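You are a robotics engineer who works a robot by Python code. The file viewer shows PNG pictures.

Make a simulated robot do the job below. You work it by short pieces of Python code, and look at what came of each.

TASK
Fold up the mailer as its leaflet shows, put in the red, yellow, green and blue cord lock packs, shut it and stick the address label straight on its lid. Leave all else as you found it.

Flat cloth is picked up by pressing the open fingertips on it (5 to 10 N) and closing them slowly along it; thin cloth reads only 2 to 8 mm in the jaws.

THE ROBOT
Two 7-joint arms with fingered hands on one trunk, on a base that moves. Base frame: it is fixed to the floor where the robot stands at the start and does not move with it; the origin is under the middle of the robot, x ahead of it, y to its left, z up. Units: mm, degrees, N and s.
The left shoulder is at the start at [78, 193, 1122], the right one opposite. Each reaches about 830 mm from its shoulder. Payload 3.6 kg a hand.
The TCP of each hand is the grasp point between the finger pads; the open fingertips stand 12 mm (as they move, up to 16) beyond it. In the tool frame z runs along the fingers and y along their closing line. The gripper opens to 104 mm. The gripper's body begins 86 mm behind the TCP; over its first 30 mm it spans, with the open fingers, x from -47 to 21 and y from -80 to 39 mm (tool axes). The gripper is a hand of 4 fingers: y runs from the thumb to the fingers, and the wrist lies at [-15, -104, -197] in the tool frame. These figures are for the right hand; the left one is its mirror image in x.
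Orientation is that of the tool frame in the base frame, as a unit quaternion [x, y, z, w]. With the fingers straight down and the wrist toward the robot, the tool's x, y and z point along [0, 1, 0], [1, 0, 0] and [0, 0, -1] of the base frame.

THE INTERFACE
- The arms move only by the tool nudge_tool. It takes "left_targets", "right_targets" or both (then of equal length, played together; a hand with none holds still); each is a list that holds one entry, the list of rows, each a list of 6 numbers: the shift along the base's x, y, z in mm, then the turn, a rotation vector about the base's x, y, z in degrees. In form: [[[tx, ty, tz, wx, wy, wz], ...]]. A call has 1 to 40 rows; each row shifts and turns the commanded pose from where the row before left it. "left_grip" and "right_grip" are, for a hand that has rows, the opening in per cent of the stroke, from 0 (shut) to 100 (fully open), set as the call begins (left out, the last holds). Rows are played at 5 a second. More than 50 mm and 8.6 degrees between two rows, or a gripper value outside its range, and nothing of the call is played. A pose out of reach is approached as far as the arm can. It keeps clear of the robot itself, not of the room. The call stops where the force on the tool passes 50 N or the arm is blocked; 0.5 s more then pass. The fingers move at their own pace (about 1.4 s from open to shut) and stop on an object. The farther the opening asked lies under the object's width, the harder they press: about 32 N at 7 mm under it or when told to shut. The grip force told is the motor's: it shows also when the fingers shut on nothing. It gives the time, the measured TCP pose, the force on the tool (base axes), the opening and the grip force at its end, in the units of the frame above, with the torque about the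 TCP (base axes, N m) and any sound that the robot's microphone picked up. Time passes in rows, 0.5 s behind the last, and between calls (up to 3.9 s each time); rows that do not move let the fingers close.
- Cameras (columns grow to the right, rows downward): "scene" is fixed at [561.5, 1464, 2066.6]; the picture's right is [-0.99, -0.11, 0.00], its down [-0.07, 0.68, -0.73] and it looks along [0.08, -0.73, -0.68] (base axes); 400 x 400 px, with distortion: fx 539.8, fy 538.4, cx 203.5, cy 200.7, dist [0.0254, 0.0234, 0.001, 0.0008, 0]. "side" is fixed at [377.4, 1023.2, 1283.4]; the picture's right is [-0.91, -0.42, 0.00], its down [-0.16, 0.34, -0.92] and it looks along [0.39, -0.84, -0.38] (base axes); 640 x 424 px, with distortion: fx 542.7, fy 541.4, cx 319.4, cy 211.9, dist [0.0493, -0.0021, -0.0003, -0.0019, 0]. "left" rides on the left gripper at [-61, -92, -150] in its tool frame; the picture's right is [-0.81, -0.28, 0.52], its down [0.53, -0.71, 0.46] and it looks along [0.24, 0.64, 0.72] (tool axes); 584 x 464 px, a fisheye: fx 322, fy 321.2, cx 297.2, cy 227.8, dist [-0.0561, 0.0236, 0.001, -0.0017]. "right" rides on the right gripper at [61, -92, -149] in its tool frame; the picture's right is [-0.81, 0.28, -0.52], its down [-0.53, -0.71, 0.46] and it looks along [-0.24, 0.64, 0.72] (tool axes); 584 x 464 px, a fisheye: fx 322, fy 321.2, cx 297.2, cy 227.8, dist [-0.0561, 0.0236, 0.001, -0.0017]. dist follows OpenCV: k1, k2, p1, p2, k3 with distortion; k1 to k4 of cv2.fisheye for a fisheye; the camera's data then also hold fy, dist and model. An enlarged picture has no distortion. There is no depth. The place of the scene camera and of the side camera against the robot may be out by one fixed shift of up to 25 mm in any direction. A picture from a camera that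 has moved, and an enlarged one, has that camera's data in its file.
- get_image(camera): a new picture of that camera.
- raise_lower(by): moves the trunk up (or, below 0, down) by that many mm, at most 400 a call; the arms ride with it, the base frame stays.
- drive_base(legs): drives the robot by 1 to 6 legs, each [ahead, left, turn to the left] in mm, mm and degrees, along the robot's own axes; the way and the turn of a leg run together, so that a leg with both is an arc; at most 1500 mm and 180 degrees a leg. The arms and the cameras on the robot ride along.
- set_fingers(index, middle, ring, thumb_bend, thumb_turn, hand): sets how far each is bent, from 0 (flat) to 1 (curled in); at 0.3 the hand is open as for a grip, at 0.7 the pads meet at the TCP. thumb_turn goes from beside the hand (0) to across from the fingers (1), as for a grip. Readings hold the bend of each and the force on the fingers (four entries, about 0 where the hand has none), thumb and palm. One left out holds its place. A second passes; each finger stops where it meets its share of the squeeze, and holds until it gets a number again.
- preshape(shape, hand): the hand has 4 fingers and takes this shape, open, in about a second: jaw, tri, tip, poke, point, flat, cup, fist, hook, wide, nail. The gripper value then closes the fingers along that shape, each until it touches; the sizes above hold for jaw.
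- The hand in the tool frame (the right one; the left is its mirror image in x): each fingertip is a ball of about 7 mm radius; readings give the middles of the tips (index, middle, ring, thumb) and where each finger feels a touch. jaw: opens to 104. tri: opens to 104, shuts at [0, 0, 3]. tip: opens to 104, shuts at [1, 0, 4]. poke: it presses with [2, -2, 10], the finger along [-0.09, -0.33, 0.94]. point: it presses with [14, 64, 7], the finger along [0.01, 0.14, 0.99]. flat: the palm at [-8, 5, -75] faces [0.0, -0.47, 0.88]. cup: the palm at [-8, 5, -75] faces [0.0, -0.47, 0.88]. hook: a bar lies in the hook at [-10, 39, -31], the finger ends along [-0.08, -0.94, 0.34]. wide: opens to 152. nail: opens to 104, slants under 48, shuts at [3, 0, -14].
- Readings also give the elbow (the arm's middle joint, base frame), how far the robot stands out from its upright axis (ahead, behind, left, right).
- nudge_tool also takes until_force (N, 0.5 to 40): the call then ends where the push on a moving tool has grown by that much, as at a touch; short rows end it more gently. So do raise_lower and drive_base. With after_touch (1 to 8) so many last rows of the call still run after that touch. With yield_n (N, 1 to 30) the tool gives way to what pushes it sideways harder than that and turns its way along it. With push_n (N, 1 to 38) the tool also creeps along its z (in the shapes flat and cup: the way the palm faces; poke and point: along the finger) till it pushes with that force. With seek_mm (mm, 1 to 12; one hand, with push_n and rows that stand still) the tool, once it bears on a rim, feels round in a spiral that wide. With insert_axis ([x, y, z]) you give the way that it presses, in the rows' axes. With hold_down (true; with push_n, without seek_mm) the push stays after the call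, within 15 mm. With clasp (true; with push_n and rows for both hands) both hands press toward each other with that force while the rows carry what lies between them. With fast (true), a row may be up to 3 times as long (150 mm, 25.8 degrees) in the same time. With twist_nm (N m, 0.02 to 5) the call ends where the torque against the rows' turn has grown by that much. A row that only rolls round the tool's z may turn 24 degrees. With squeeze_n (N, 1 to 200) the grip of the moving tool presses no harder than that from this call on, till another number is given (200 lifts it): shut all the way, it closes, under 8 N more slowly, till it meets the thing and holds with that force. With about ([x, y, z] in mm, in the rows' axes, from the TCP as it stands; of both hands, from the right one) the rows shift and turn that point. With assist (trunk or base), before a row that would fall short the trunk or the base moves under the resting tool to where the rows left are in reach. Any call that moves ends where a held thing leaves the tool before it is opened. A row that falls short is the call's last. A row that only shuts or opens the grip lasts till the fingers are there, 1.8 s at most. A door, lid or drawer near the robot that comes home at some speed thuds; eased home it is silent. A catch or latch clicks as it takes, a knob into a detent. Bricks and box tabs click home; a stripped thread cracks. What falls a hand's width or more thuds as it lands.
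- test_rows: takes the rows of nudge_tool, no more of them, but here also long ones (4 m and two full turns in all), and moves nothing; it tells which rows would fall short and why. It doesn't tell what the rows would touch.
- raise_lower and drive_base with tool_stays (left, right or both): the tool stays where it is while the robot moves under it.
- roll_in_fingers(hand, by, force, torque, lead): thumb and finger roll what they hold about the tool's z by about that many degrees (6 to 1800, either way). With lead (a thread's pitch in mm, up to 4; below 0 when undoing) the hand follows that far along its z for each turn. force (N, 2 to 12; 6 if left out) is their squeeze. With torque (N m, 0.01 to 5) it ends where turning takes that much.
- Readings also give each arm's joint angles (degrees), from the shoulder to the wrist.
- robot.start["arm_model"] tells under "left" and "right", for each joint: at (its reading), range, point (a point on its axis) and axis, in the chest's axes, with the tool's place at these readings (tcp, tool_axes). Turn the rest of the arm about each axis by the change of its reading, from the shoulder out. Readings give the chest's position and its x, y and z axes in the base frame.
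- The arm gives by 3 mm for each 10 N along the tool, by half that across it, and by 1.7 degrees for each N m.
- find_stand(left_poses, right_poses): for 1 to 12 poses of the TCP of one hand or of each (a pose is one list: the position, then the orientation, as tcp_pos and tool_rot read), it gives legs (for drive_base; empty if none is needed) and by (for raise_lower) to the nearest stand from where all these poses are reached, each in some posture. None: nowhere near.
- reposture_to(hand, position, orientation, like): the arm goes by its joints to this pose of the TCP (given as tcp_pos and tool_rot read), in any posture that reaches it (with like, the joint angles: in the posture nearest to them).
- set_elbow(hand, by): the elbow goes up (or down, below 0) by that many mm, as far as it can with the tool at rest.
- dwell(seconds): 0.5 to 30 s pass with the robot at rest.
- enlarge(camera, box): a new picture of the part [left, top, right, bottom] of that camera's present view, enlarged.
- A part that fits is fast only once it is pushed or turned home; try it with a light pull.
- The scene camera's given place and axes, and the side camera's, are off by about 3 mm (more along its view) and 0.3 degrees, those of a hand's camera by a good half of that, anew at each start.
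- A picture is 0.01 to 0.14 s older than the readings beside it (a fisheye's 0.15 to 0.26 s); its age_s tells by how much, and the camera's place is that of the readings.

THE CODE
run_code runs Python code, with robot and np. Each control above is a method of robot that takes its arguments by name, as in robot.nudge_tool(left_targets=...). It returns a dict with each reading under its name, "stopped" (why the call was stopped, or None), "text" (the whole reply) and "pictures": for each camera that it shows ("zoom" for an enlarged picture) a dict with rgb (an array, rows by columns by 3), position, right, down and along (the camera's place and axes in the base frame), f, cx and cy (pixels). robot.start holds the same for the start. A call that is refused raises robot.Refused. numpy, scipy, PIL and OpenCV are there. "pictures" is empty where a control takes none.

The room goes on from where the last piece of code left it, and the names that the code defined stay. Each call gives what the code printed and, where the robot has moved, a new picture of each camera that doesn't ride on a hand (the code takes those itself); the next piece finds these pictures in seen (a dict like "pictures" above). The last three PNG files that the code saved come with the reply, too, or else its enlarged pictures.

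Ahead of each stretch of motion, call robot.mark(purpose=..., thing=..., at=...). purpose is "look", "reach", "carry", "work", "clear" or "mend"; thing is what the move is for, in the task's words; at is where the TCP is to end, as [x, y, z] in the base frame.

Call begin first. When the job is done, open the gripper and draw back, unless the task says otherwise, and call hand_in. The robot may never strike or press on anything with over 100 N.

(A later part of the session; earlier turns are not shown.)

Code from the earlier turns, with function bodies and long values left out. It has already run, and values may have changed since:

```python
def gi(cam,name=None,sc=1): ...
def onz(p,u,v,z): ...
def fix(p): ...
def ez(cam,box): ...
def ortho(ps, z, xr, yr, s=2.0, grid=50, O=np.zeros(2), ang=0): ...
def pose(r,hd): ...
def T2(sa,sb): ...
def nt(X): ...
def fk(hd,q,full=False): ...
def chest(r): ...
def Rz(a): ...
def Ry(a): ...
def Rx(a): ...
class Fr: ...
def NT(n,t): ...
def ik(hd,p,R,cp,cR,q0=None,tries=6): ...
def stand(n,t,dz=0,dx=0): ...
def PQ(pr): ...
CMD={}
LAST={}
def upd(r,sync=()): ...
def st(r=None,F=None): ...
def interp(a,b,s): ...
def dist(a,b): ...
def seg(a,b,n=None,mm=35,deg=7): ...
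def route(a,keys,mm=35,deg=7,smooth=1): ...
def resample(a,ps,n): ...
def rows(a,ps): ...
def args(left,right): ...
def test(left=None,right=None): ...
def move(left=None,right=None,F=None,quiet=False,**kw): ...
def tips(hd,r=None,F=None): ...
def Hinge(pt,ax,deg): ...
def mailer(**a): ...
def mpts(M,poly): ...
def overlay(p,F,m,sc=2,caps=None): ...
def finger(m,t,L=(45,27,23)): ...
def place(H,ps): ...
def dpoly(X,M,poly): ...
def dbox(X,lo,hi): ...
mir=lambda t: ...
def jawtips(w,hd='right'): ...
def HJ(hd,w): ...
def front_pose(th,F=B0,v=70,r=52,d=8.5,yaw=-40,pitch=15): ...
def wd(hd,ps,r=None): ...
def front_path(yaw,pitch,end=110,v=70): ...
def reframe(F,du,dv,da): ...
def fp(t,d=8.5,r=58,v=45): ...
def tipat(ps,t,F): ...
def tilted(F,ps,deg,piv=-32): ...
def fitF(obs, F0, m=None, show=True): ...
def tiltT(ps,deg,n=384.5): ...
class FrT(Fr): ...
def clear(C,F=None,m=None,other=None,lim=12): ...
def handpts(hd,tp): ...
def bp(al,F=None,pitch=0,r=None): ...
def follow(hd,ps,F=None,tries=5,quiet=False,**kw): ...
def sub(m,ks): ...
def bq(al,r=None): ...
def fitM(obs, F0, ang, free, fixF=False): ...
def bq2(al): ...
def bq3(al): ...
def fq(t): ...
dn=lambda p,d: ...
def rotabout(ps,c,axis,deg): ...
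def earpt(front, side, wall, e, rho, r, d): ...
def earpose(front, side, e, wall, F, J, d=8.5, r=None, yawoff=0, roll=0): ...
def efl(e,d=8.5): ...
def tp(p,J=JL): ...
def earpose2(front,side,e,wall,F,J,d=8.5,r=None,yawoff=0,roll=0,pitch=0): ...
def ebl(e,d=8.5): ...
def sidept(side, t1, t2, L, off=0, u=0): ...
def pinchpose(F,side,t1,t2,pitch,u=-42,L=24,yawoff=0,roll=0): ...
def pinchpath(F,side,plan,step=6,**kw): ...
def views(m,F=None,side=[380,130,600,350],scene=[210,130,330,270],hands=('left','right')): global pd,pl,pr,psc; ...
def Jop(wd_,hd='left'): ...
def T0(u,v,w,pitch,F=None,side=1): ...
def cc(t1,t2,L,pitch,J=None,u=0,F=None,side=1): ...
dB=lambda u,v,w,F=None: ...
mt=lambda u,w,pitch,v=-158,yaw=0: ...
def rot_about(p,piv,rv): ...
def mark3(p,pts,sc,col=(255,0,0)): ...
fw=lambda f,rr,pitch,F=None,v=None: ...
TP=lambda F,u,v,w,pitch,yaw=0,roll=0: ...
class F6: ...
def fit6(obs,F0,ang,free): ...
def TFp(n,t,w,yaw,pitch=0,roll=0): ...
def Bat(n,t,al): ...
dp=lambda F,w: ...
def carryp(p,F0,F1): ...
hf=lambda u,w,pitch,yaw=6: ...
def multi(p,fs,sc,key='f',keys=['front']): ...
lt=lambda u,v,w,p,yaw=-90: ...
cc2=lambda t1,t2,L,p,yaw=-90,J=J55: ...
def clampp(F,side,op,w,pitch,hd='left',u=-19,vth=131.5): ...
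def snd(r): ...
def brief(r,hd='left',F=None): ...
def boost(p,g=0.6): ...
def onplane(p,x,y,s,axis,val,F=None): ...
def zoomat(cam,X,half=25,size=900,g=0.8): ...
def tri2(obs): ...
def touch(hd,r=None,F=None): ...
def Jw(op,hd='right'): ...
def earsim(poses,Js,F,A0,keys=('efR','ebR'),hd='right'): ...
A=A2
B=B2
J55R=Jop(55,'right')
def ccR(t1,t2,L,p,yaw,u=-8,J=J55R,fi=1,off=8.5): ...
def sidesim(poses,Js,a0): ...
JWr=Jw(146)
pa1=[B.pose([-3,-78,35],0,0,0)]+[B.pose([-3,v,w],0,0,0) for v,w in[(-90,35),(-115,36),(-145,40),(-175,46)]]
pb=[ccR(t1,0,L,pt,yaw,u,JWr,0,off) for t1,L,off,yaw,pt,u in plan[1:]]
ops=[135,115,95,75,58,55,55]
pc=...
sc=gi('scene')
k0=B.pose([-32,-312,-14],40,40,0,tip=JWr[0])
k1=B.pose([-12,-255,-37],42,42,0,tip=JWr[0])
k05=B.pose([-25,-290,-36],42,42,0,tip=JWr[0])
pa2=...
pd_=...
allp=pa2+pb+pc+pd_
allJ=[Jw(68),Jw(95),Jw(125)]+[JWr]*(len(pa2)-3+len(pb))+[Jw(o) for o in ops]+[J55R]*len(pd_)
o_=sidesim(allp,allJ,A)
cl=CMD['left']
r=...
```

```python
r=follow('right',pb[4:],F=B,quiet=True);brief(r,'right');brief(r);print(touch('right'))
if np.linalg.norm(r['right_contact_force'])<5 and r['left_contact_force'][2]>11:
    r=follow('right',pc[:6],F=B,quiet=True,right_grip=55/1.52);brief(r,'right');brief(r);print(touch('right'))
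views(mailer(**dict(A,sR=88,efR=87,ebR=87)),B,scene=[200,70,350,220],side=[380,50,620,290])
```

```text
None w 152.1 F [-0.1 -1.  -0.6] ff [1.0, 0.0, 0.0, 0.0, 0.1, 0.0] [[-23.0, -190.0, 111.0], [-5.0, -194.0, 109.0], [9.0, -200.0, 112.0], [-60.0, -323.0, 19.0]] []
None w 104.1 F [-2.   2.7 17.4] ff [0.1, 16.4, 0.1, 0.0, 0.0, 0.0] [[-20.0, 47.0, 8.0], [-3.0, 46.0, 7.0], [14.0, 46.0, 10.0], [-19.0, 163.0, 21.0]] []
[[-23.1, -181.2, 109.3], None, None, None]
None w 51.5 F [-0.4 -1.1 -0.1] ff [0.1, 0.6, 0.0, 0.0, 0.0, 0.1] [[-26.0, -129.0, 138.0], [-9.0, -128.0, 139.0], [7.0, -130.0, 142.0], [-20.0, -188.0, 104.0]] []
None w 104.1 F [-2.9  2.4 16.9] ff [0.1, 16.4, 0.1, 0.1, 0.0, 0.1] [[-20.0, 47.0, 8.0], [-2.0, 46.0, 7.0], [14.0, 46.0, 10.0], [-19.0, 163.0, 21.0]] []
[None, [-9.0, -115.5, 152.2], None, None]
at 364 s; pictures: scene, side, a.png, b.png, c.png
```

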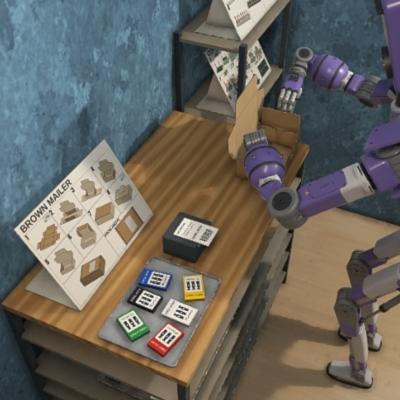

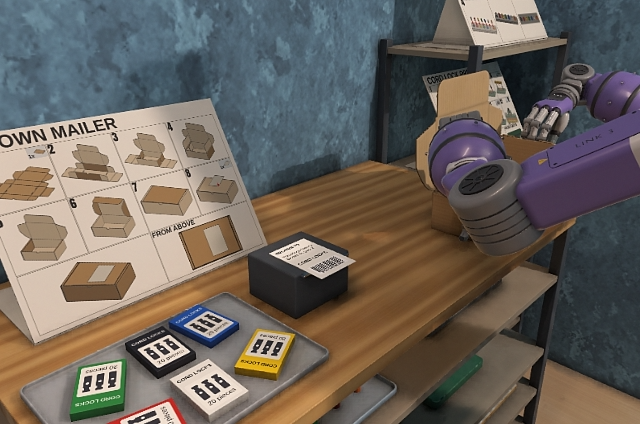

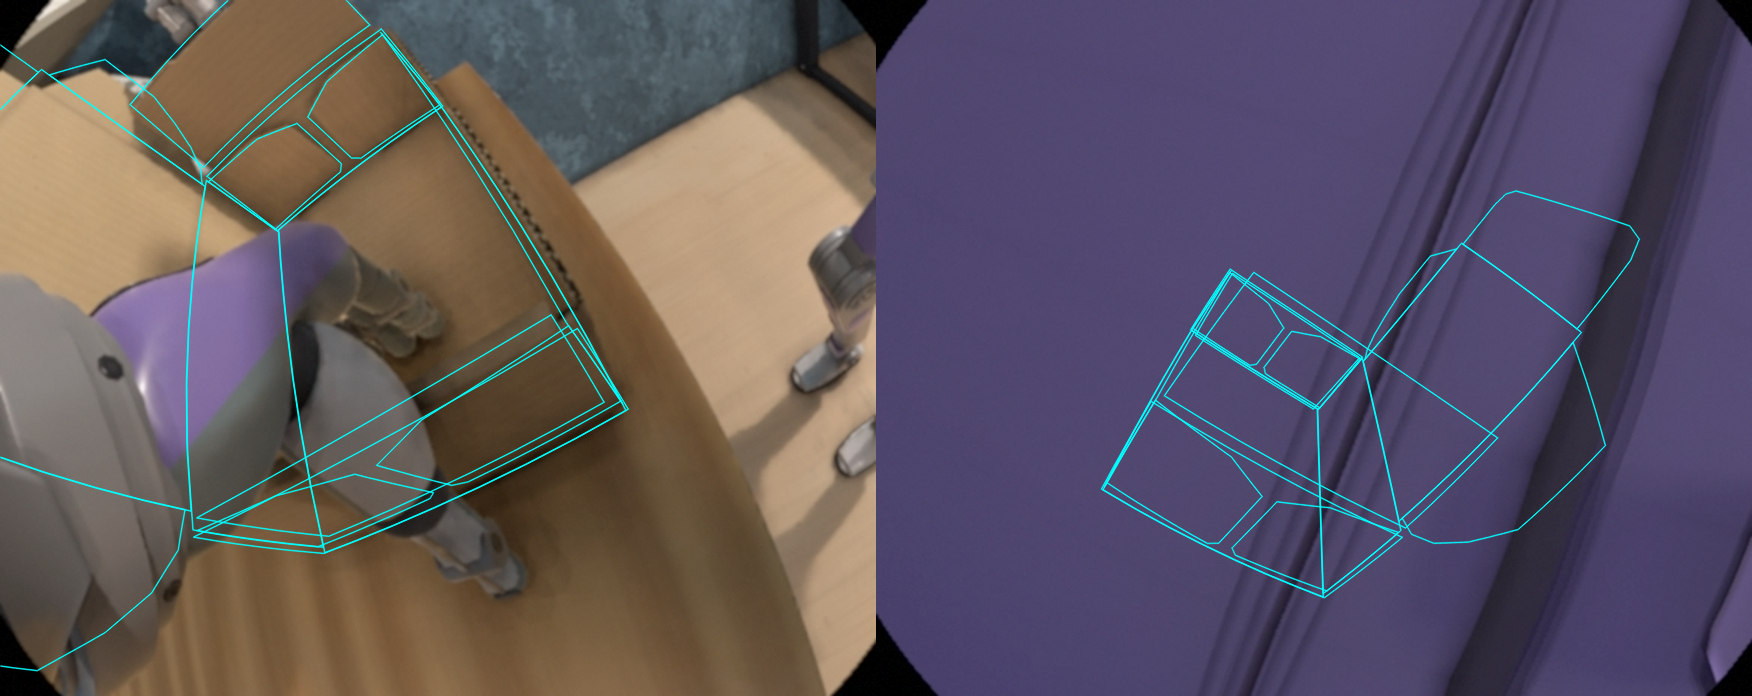

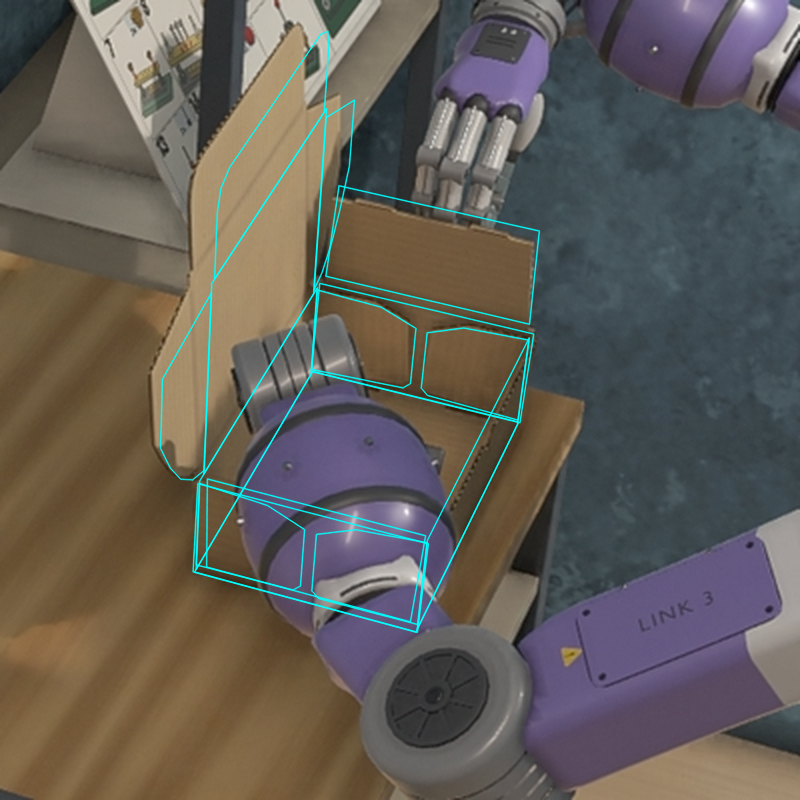

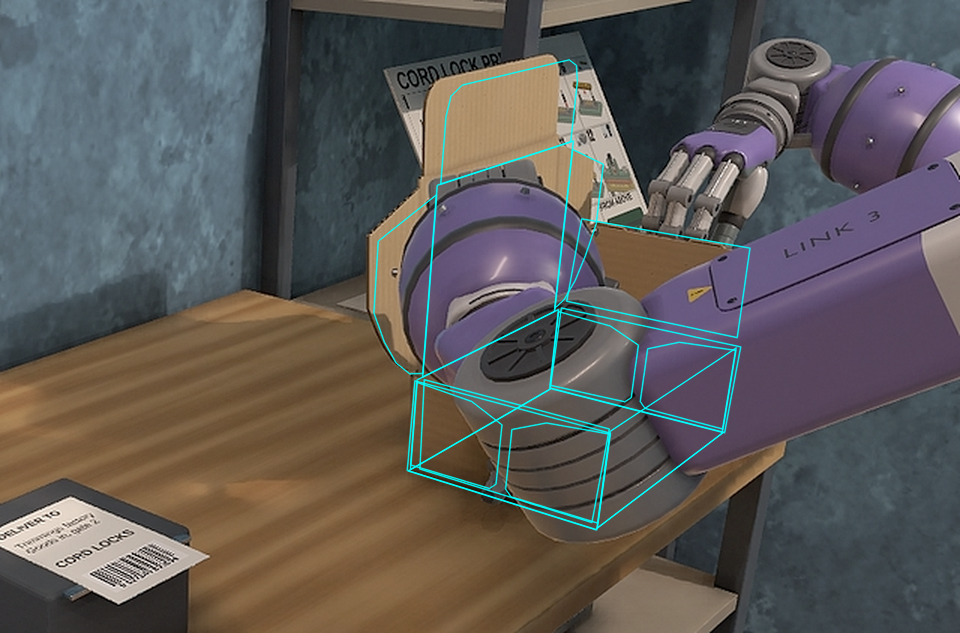

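```python
print(LAST['r']['right_joint angles'])
ps=[ccR(90,8,57,30,90),ccR(90,17,57,30,90),ccR(90,28,57,30,90),ccR(90,40,57,30,90),ccR(90,53,56,30,90),ccR(90,66,54,29,90)]
print(robot.test_rows(**args(None,ps+pd_[4:])[0])['text'][:30])
r=follow('right',ps,F=B,quiet=True);brief(r,'right');brief(r);print(touch('right'),r['right_joint angles'])
views(mailer(**dict(A,sR=90,iR=66,efR=88,ebR=88,b=86,f=87)),B,scene=[200,70,350,220],side=[380,50,620,290])
```

```text
[60.4, 43.7, -10.5, 70.2, 111.7, -102.0, -80.9]
every row is in reach
right fi
None w 57.0 F [-0.5  0.8  1.2] ff [0.1, 2.1, 0.0, 0.0, 0.1, 0.0] [[-26.0, -70.0, 111.0], [-8.0, -71.0, 111.0], [8.0, -73.0, 115.0], [-19.0, -133.0, 78.0]] []
None w 104.1 F [-1.8  1.8 16.3] ff [0.1, 16.5, 0.1, 0.0, 0.1, 0.0] [[-20.0, 47.0, 8.0], [-2.0, 45.0, 7.0], [13.0, 46.0, 10.0], [-19.0, 163.0, 21.0]] []
[None, [-10.6, -68.4, 103.3], None, None] [56.3, 39.5, -12.3, 77.7, 107.9, -95.1, -77.9]
at 366 s; pictures: scene, side, a.png, b.png, c.png
```

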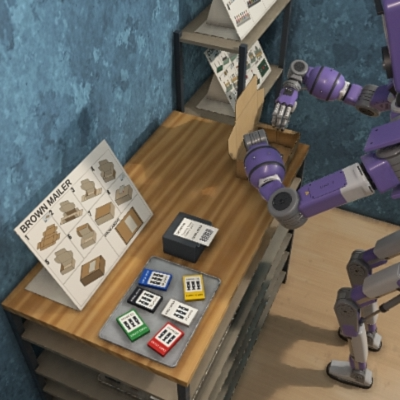

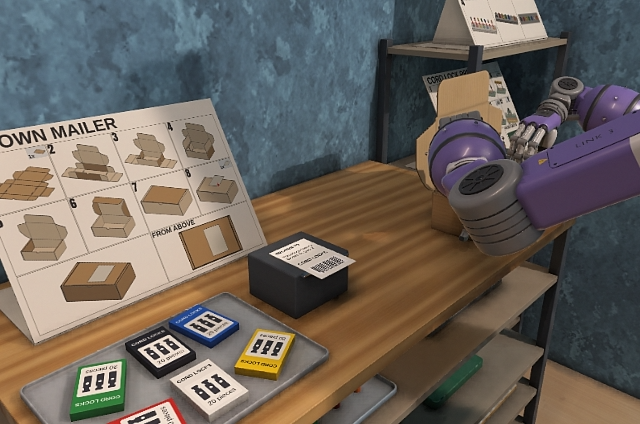

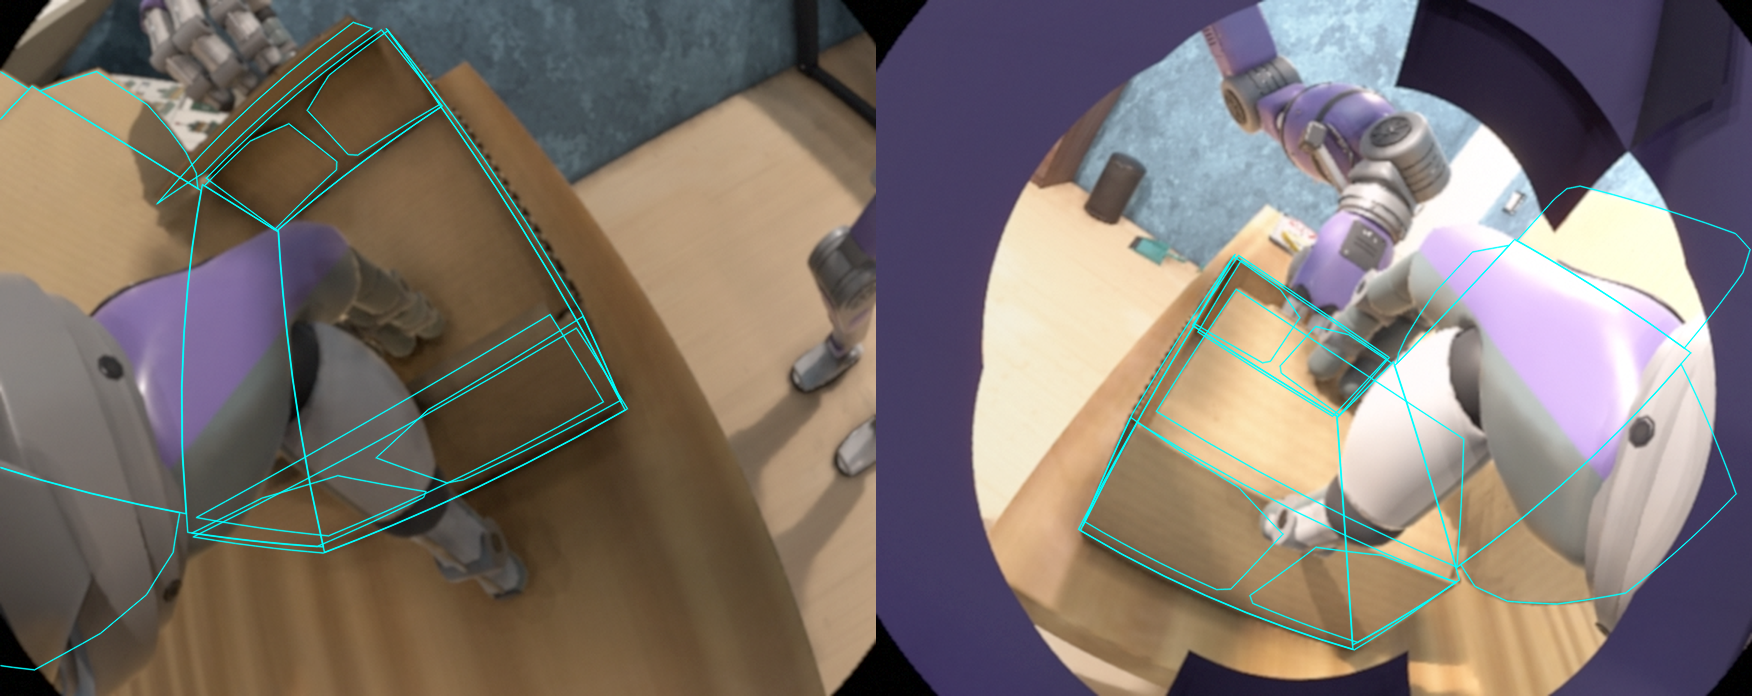

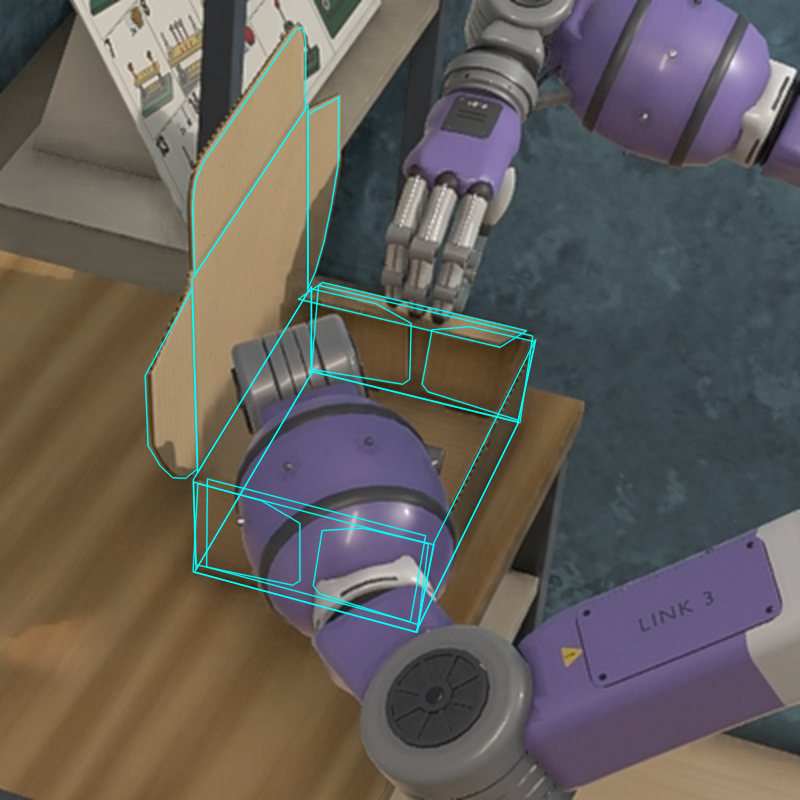

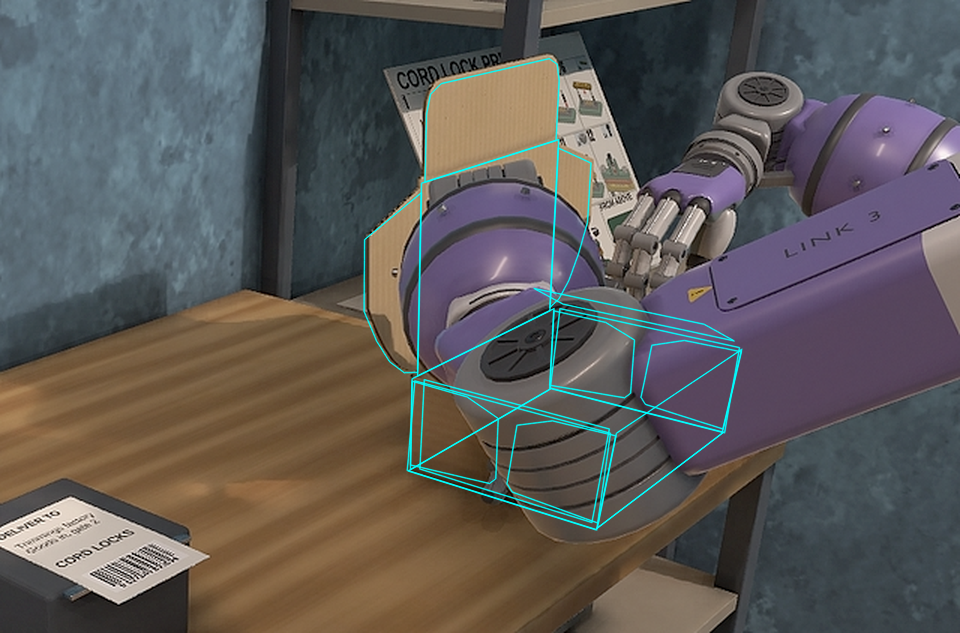

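```python
r=follow('right',[ccR(90,76,52,28,90),ccR(90,86,50,27,90),ccR(90,96,49,26,90)],F=B,quiet=True);brief(r,'right');print(touch('right'))
if max(r['right_finger forces'])<7:
    r=follow('right',[ccR(90,105,50,23,90),ccR(90,114,52,20,90),ccR(90,122,54,18,90)],F=B,quiet=True);brief(r,'right');print(touch('right'))
brief(r)
views(mailer(**dict(A,sR=90,iR=122,efR=88,ebR=88,b=87,f=87)),B,scene=[200,70,350,220],side=[380,50,620,290])
```

```text
None w 53.7 F [-0.  -2.9  2.4] ff [0.7, 1.2, 0.0, 0.1, 3.4, 0.1] [[-26.0, -69.0, 80.0], [-10.0, -67.0, 82.0], [7.0, -74.0, 83.0], [-20.0, -130.0, 52.0]] []
[[-25.7, -67.7, 74.5], [-10.4, -64.1, 74.0], None, [-19.4, -124.3, 52.1]]
None w 52.2 F [-0.2 -0.7  4.4] ff [0.8, 0.1, 1.8, 0.0, 1.0, 0.1] [[-24.0, -66.0, 55.0], [-7.0, -66.0, 56.0], [9.0, -72.0, 58.0], [-18.0, -131.0, 36.0]] []
[[-23.7, -70.3, 51.0], None, [10.4, -72.4, 52.4], [-18.3, -125.0, 36.3]]
None w 104.0 F [-2.4  1.6 16.1] ff [0.1, 15.9, 0.1, 0.0, 0.1, 0.0] [[-20.0, 47.0, 8.0], [-2.0, 45.0, 7.0], [14.0, 46.0, 10.0], [-19.0, 163.0, 21.0]] []
at 368 s; pictures: scene, side, a.png, b.png, c.png
```

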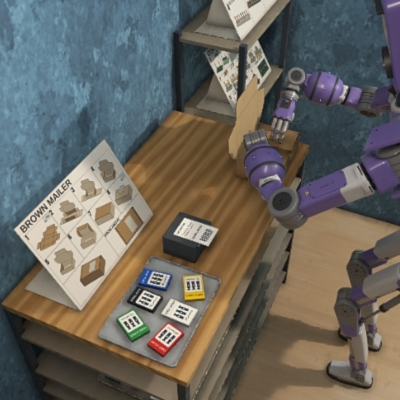

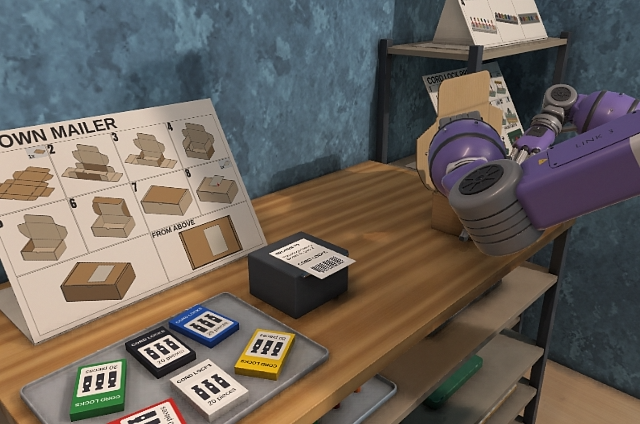

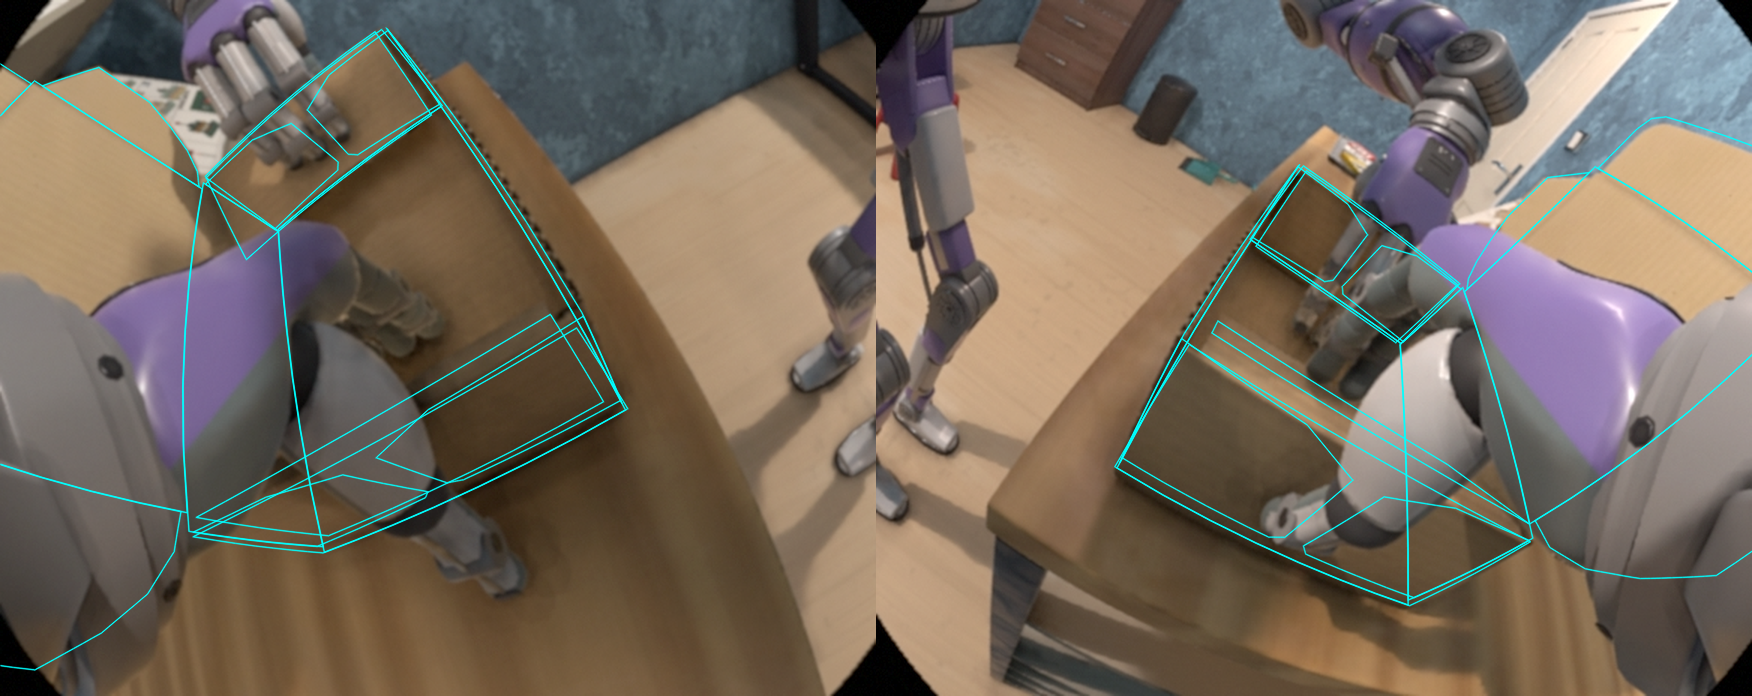

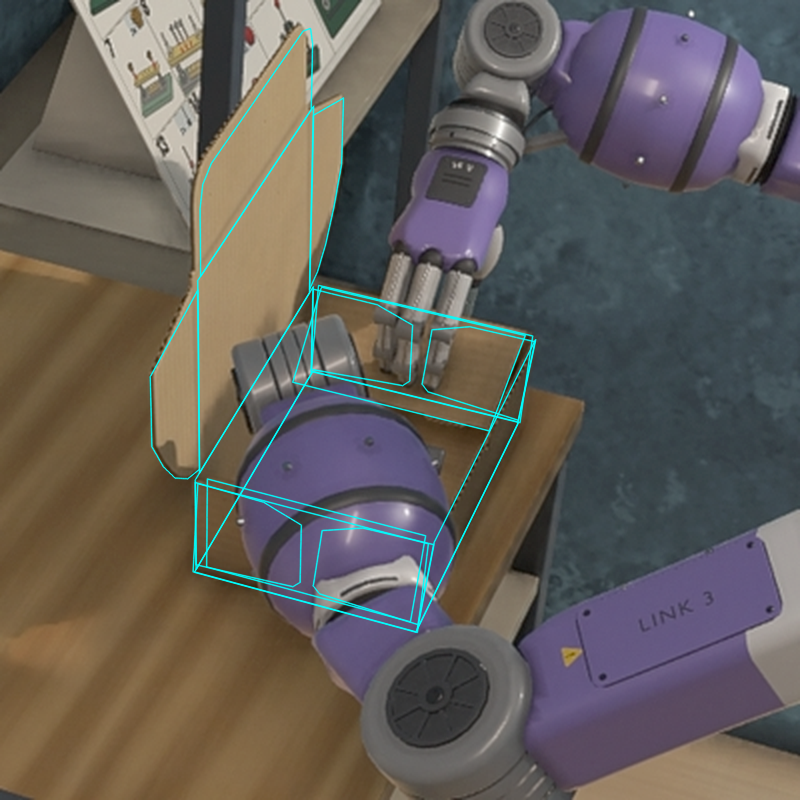

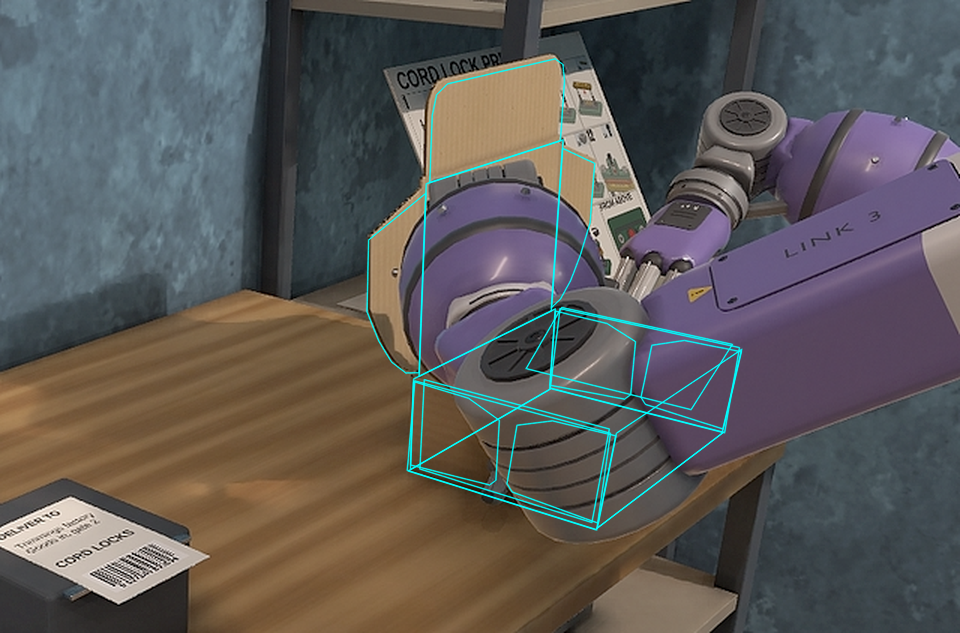

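```python
for op,w,pt,vt in[(42,32,15,132),(29,29,11,132.5),(18,26,7,132.5)]:
    p=clampp(B,-1,op,w,pt,'right',vth=vt)
    r=move(right=seg(CMD['right'],p,2),right_grip=op/1.52,squeeze_n=16,F=B,quiet=True);brief(r,'right')
    if max(r['right_finger forces'])>12 or snd(r):break
print(touch('right'));brief(r)
zl,il,sl=zoomat('left',B.P(0,-115,30),90,1168);il.save('a.png')
zr,ir,sr=zoomat('right',B.P(-70,-118,76),50);ir.save('b.png')
```

```text
None w 44.6 F [-1.5 -0.   2.9] ff [2.1, 0.5, 0.3, 0.0, 2.8, 0.0] [[-25.0, -73.0, 46.0], [-9.0, -73.0, 48.0], [8.0, -76.0, 50.0], [-20.0, -130.0, 31.0]] []
None w 36.3 F [-0.4  1.2  2.1] ff [2.1, 0.6, 0.1, 0.0, 1.0, 0.1] [[-25.0, -84.0, 38.0], [-7.0, -83.0, 39.0], [8.0, -85.0, 42.0], [-18.0, -131.0, 31.0]] []
None w 23.2 F [ 0.6 -0.1  5.6] ff [7.4, 3.4, 0.1, 0.1, 10.0, 0.0] [[-24.0, -98.0, 32.0], [-7.0, -97.0, 32.0], [9.0, -93.0, 37.0], [-17.0, -129.0, 30.0]] []
[[-24.1, -101.5, 31.4], [-6.8, -101.4, 31.0], None, [-18.0, -124.2, 29.5]]
None w 104.3 F [-1.6  1.9 16.3] ff [0.0, 16.1, 0.0, 0.0, 0.1, 0.0] [[-20.0, 47.0, 8.0], [-2.0, 45.0, 7.0], [14.0, 46.0, 10.0], [-19.0, 163.0, 21.0]] []
at 371 s; pictures: scene, side, a.png, b.png
```

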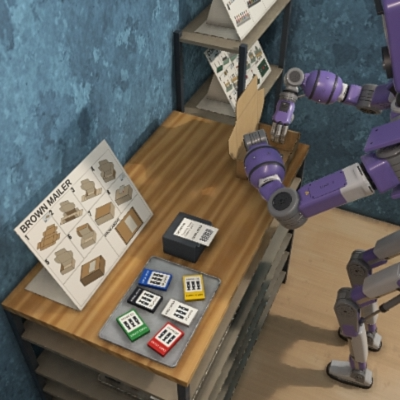

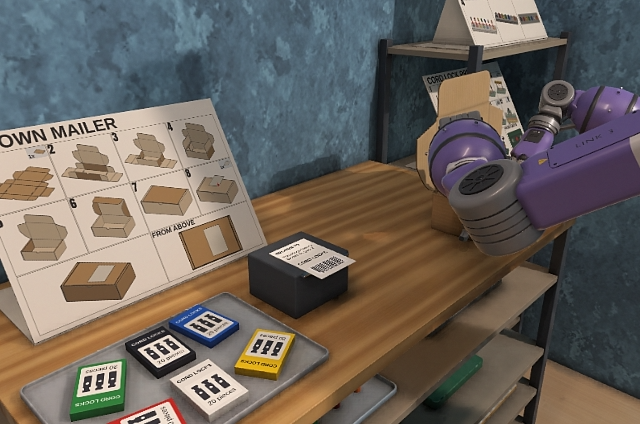

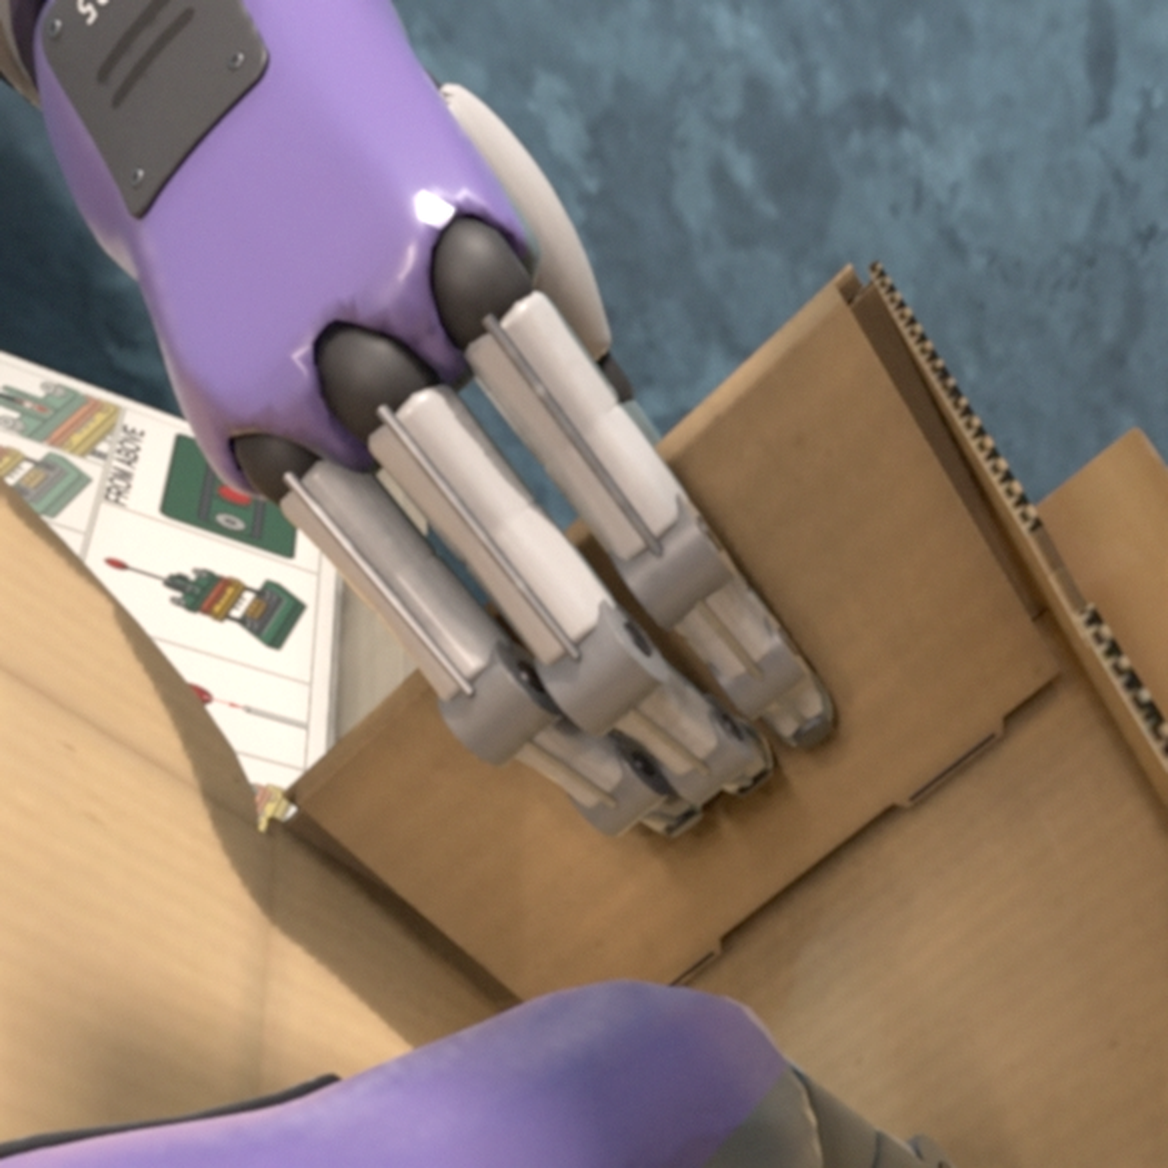

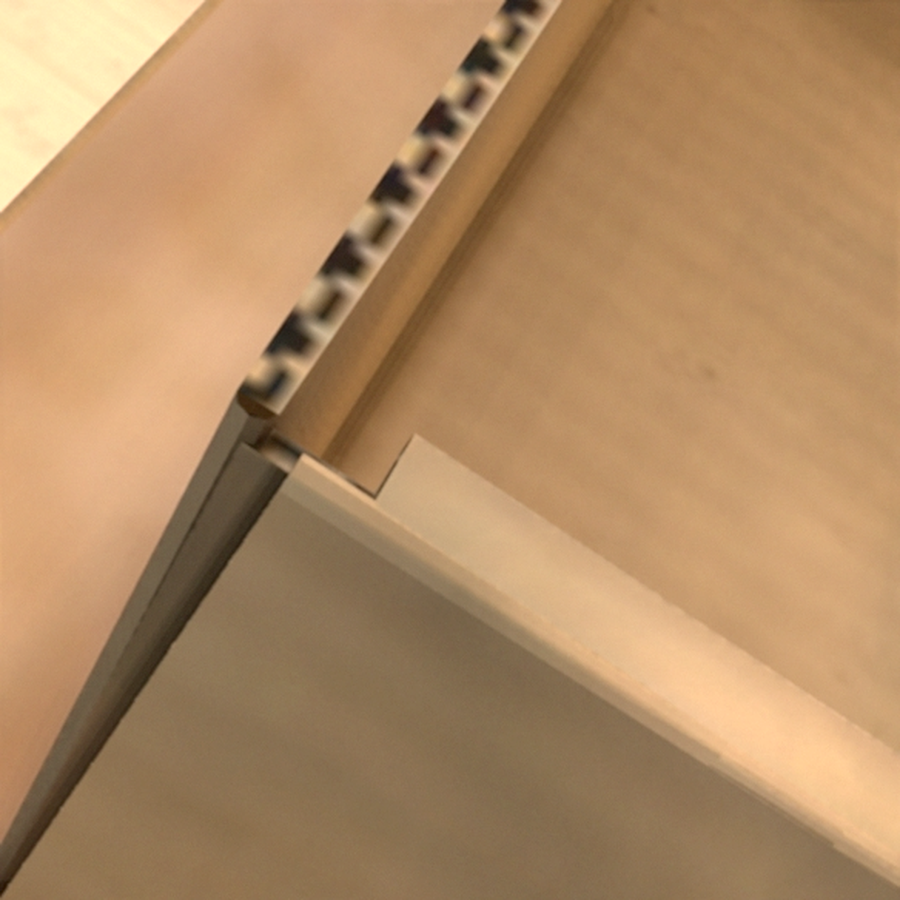

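```python
p=B.pose([-19,-119.5,25],90,4,0)
r=move(right=seg(CMD['right'],p,2)+[p,p],right_grip=0,squeeze_n=22,F=B,quiet=True);brief(r,'right')
print(touch('right'));brief(r)
zl,il,sl=zoomat('left',B.P(0,-115,30),90,1168);il.save('a.png')
zr,ir,sr=zoomat('right',B.P(-70,-118,76),50);ir.save('b.png')
```

```text
None w 20.2 F [ 0.4  5.2 16.7] ff [16.5, 8.3, 1.7, 0.0, 17.8, 0.0] [[-27.0, -98.0, 31.0], [-8.0, -98.0, 32.0], [8.0, -98.0, 36.0], [-20.0, -129.0, 30.0]] []
[[-26.6, -102.2, 31.0], [-8.1, -102.0, 30.2], [7.1, -103.9, 33.0], [-19.4, -124.6, 30.8]]
None w 104.0 F [-1.6  1.1 14.8] ff [0.1, 14.7, 0.0, 0.0, 0.1, 0.0] [[-21.0, 48.0, 8.0], [-3.0, 46.0, 7.0], [13.0, 47.0, 10.0], [-20.0, 164.0, 20.0]] []
at 373 s; pictures: scene, side, a.png, b.png
```

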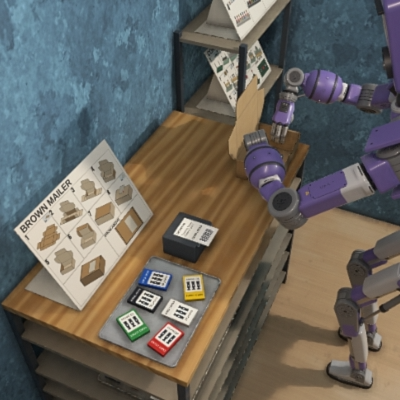

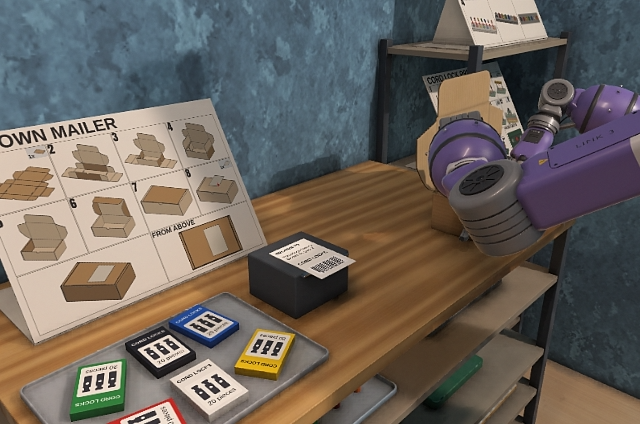

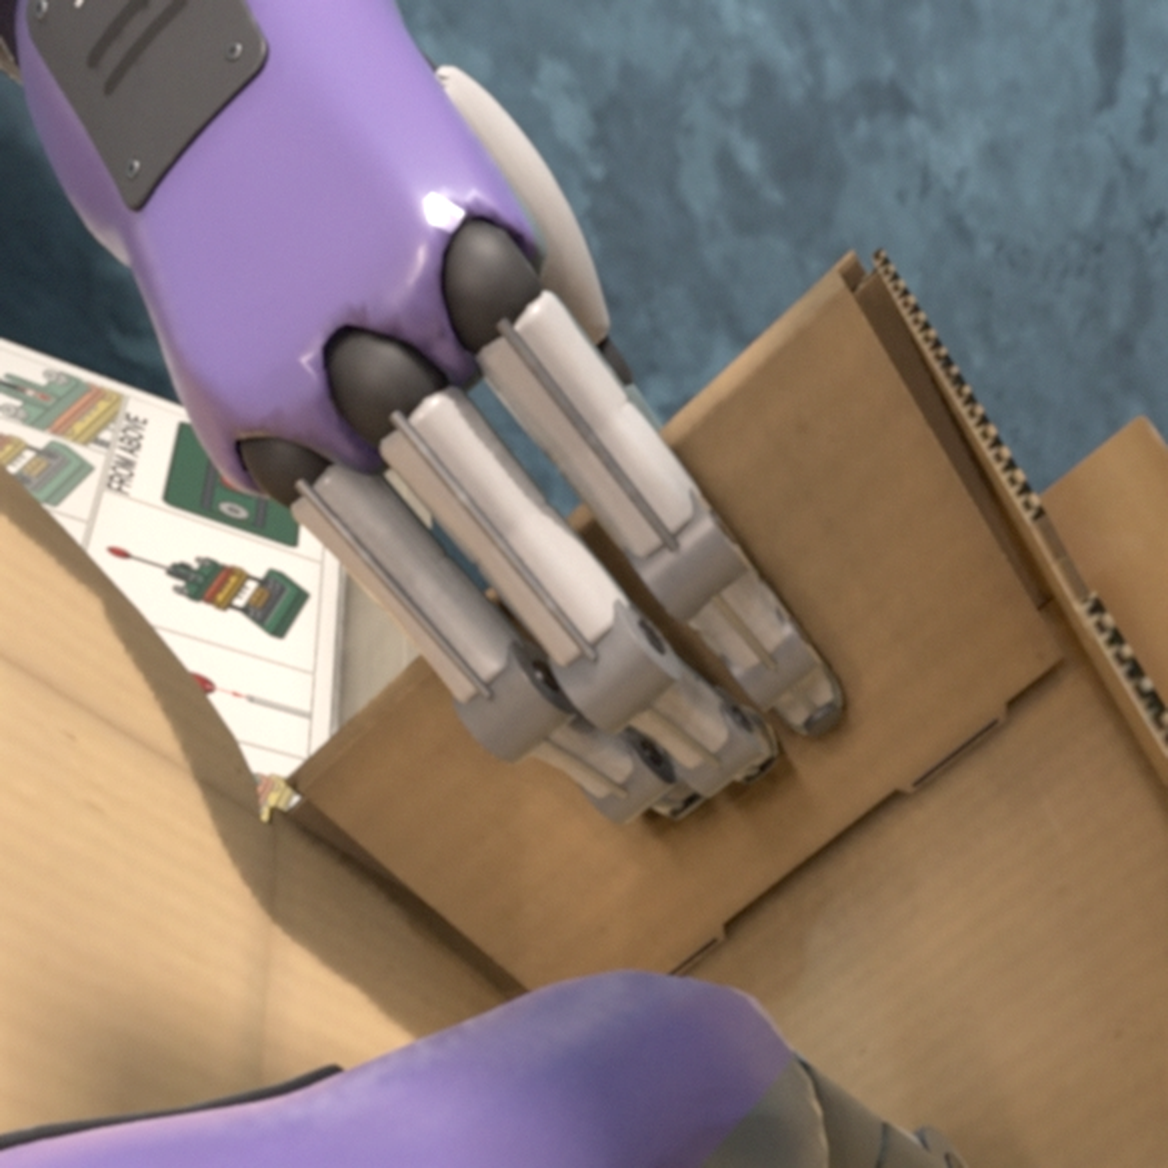

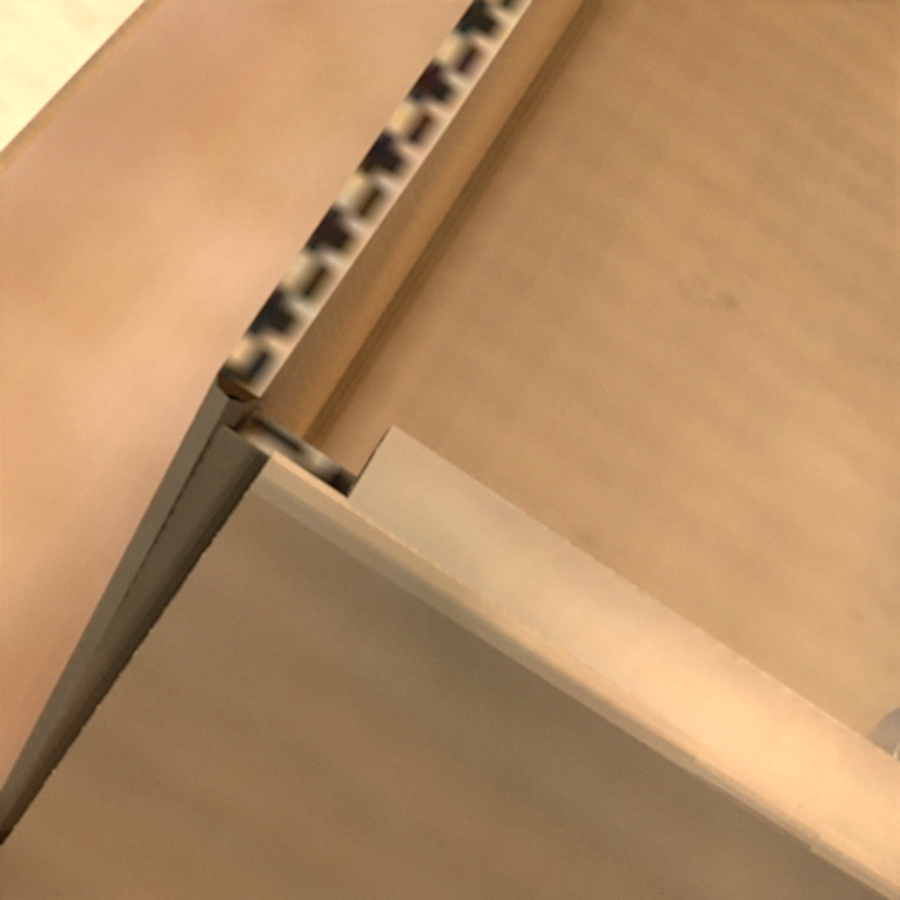

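```python
p=B.pose([-19,-118,35.5],90,4,0)
r=move(right=seg(CMD['right'],p,4)+[p],F=B,quiet=True);brief(r,'right')
print(touch('right'));brief(r)
zl,il,sl=zoomat('left',B.P(0,-115,30),90,1168);il.save('a.png')
zr,ir,sr=zoomat('right',B.P(-70,-118,76),50);ir.save('b.png')
```

```text
None w 18.4 F [2.2 2.9 0.8] ff [12.0, 5.2, 0.8, 0.1, 15.1, 0.0] [[-26.0, -102.0, 31.0], [-8.0, -101.0, 32.0], [8.0, -100.0, 36.0], [-20.0, -130.0, 31.0]] []
[[-26.1, -105.1, 30.8], [-8.2, -105.5, 30.3], [7.6, -105.8, 35.2], [-18.8, -125.6, 30.3]]
None w 104.2 F [-1.8  0.2 16.6] ff [0.1, 15.4, 0.0, 0.1, 0.1, 0.1] [[-18.0, 45.0, 7.0], [-1.0, 44.0, 7.0], [15.0, 44.0, 10.0], [-18.0, 161.0, 20.0]] []
at 375 s; pictures: scene, side, a.png, b.png
```

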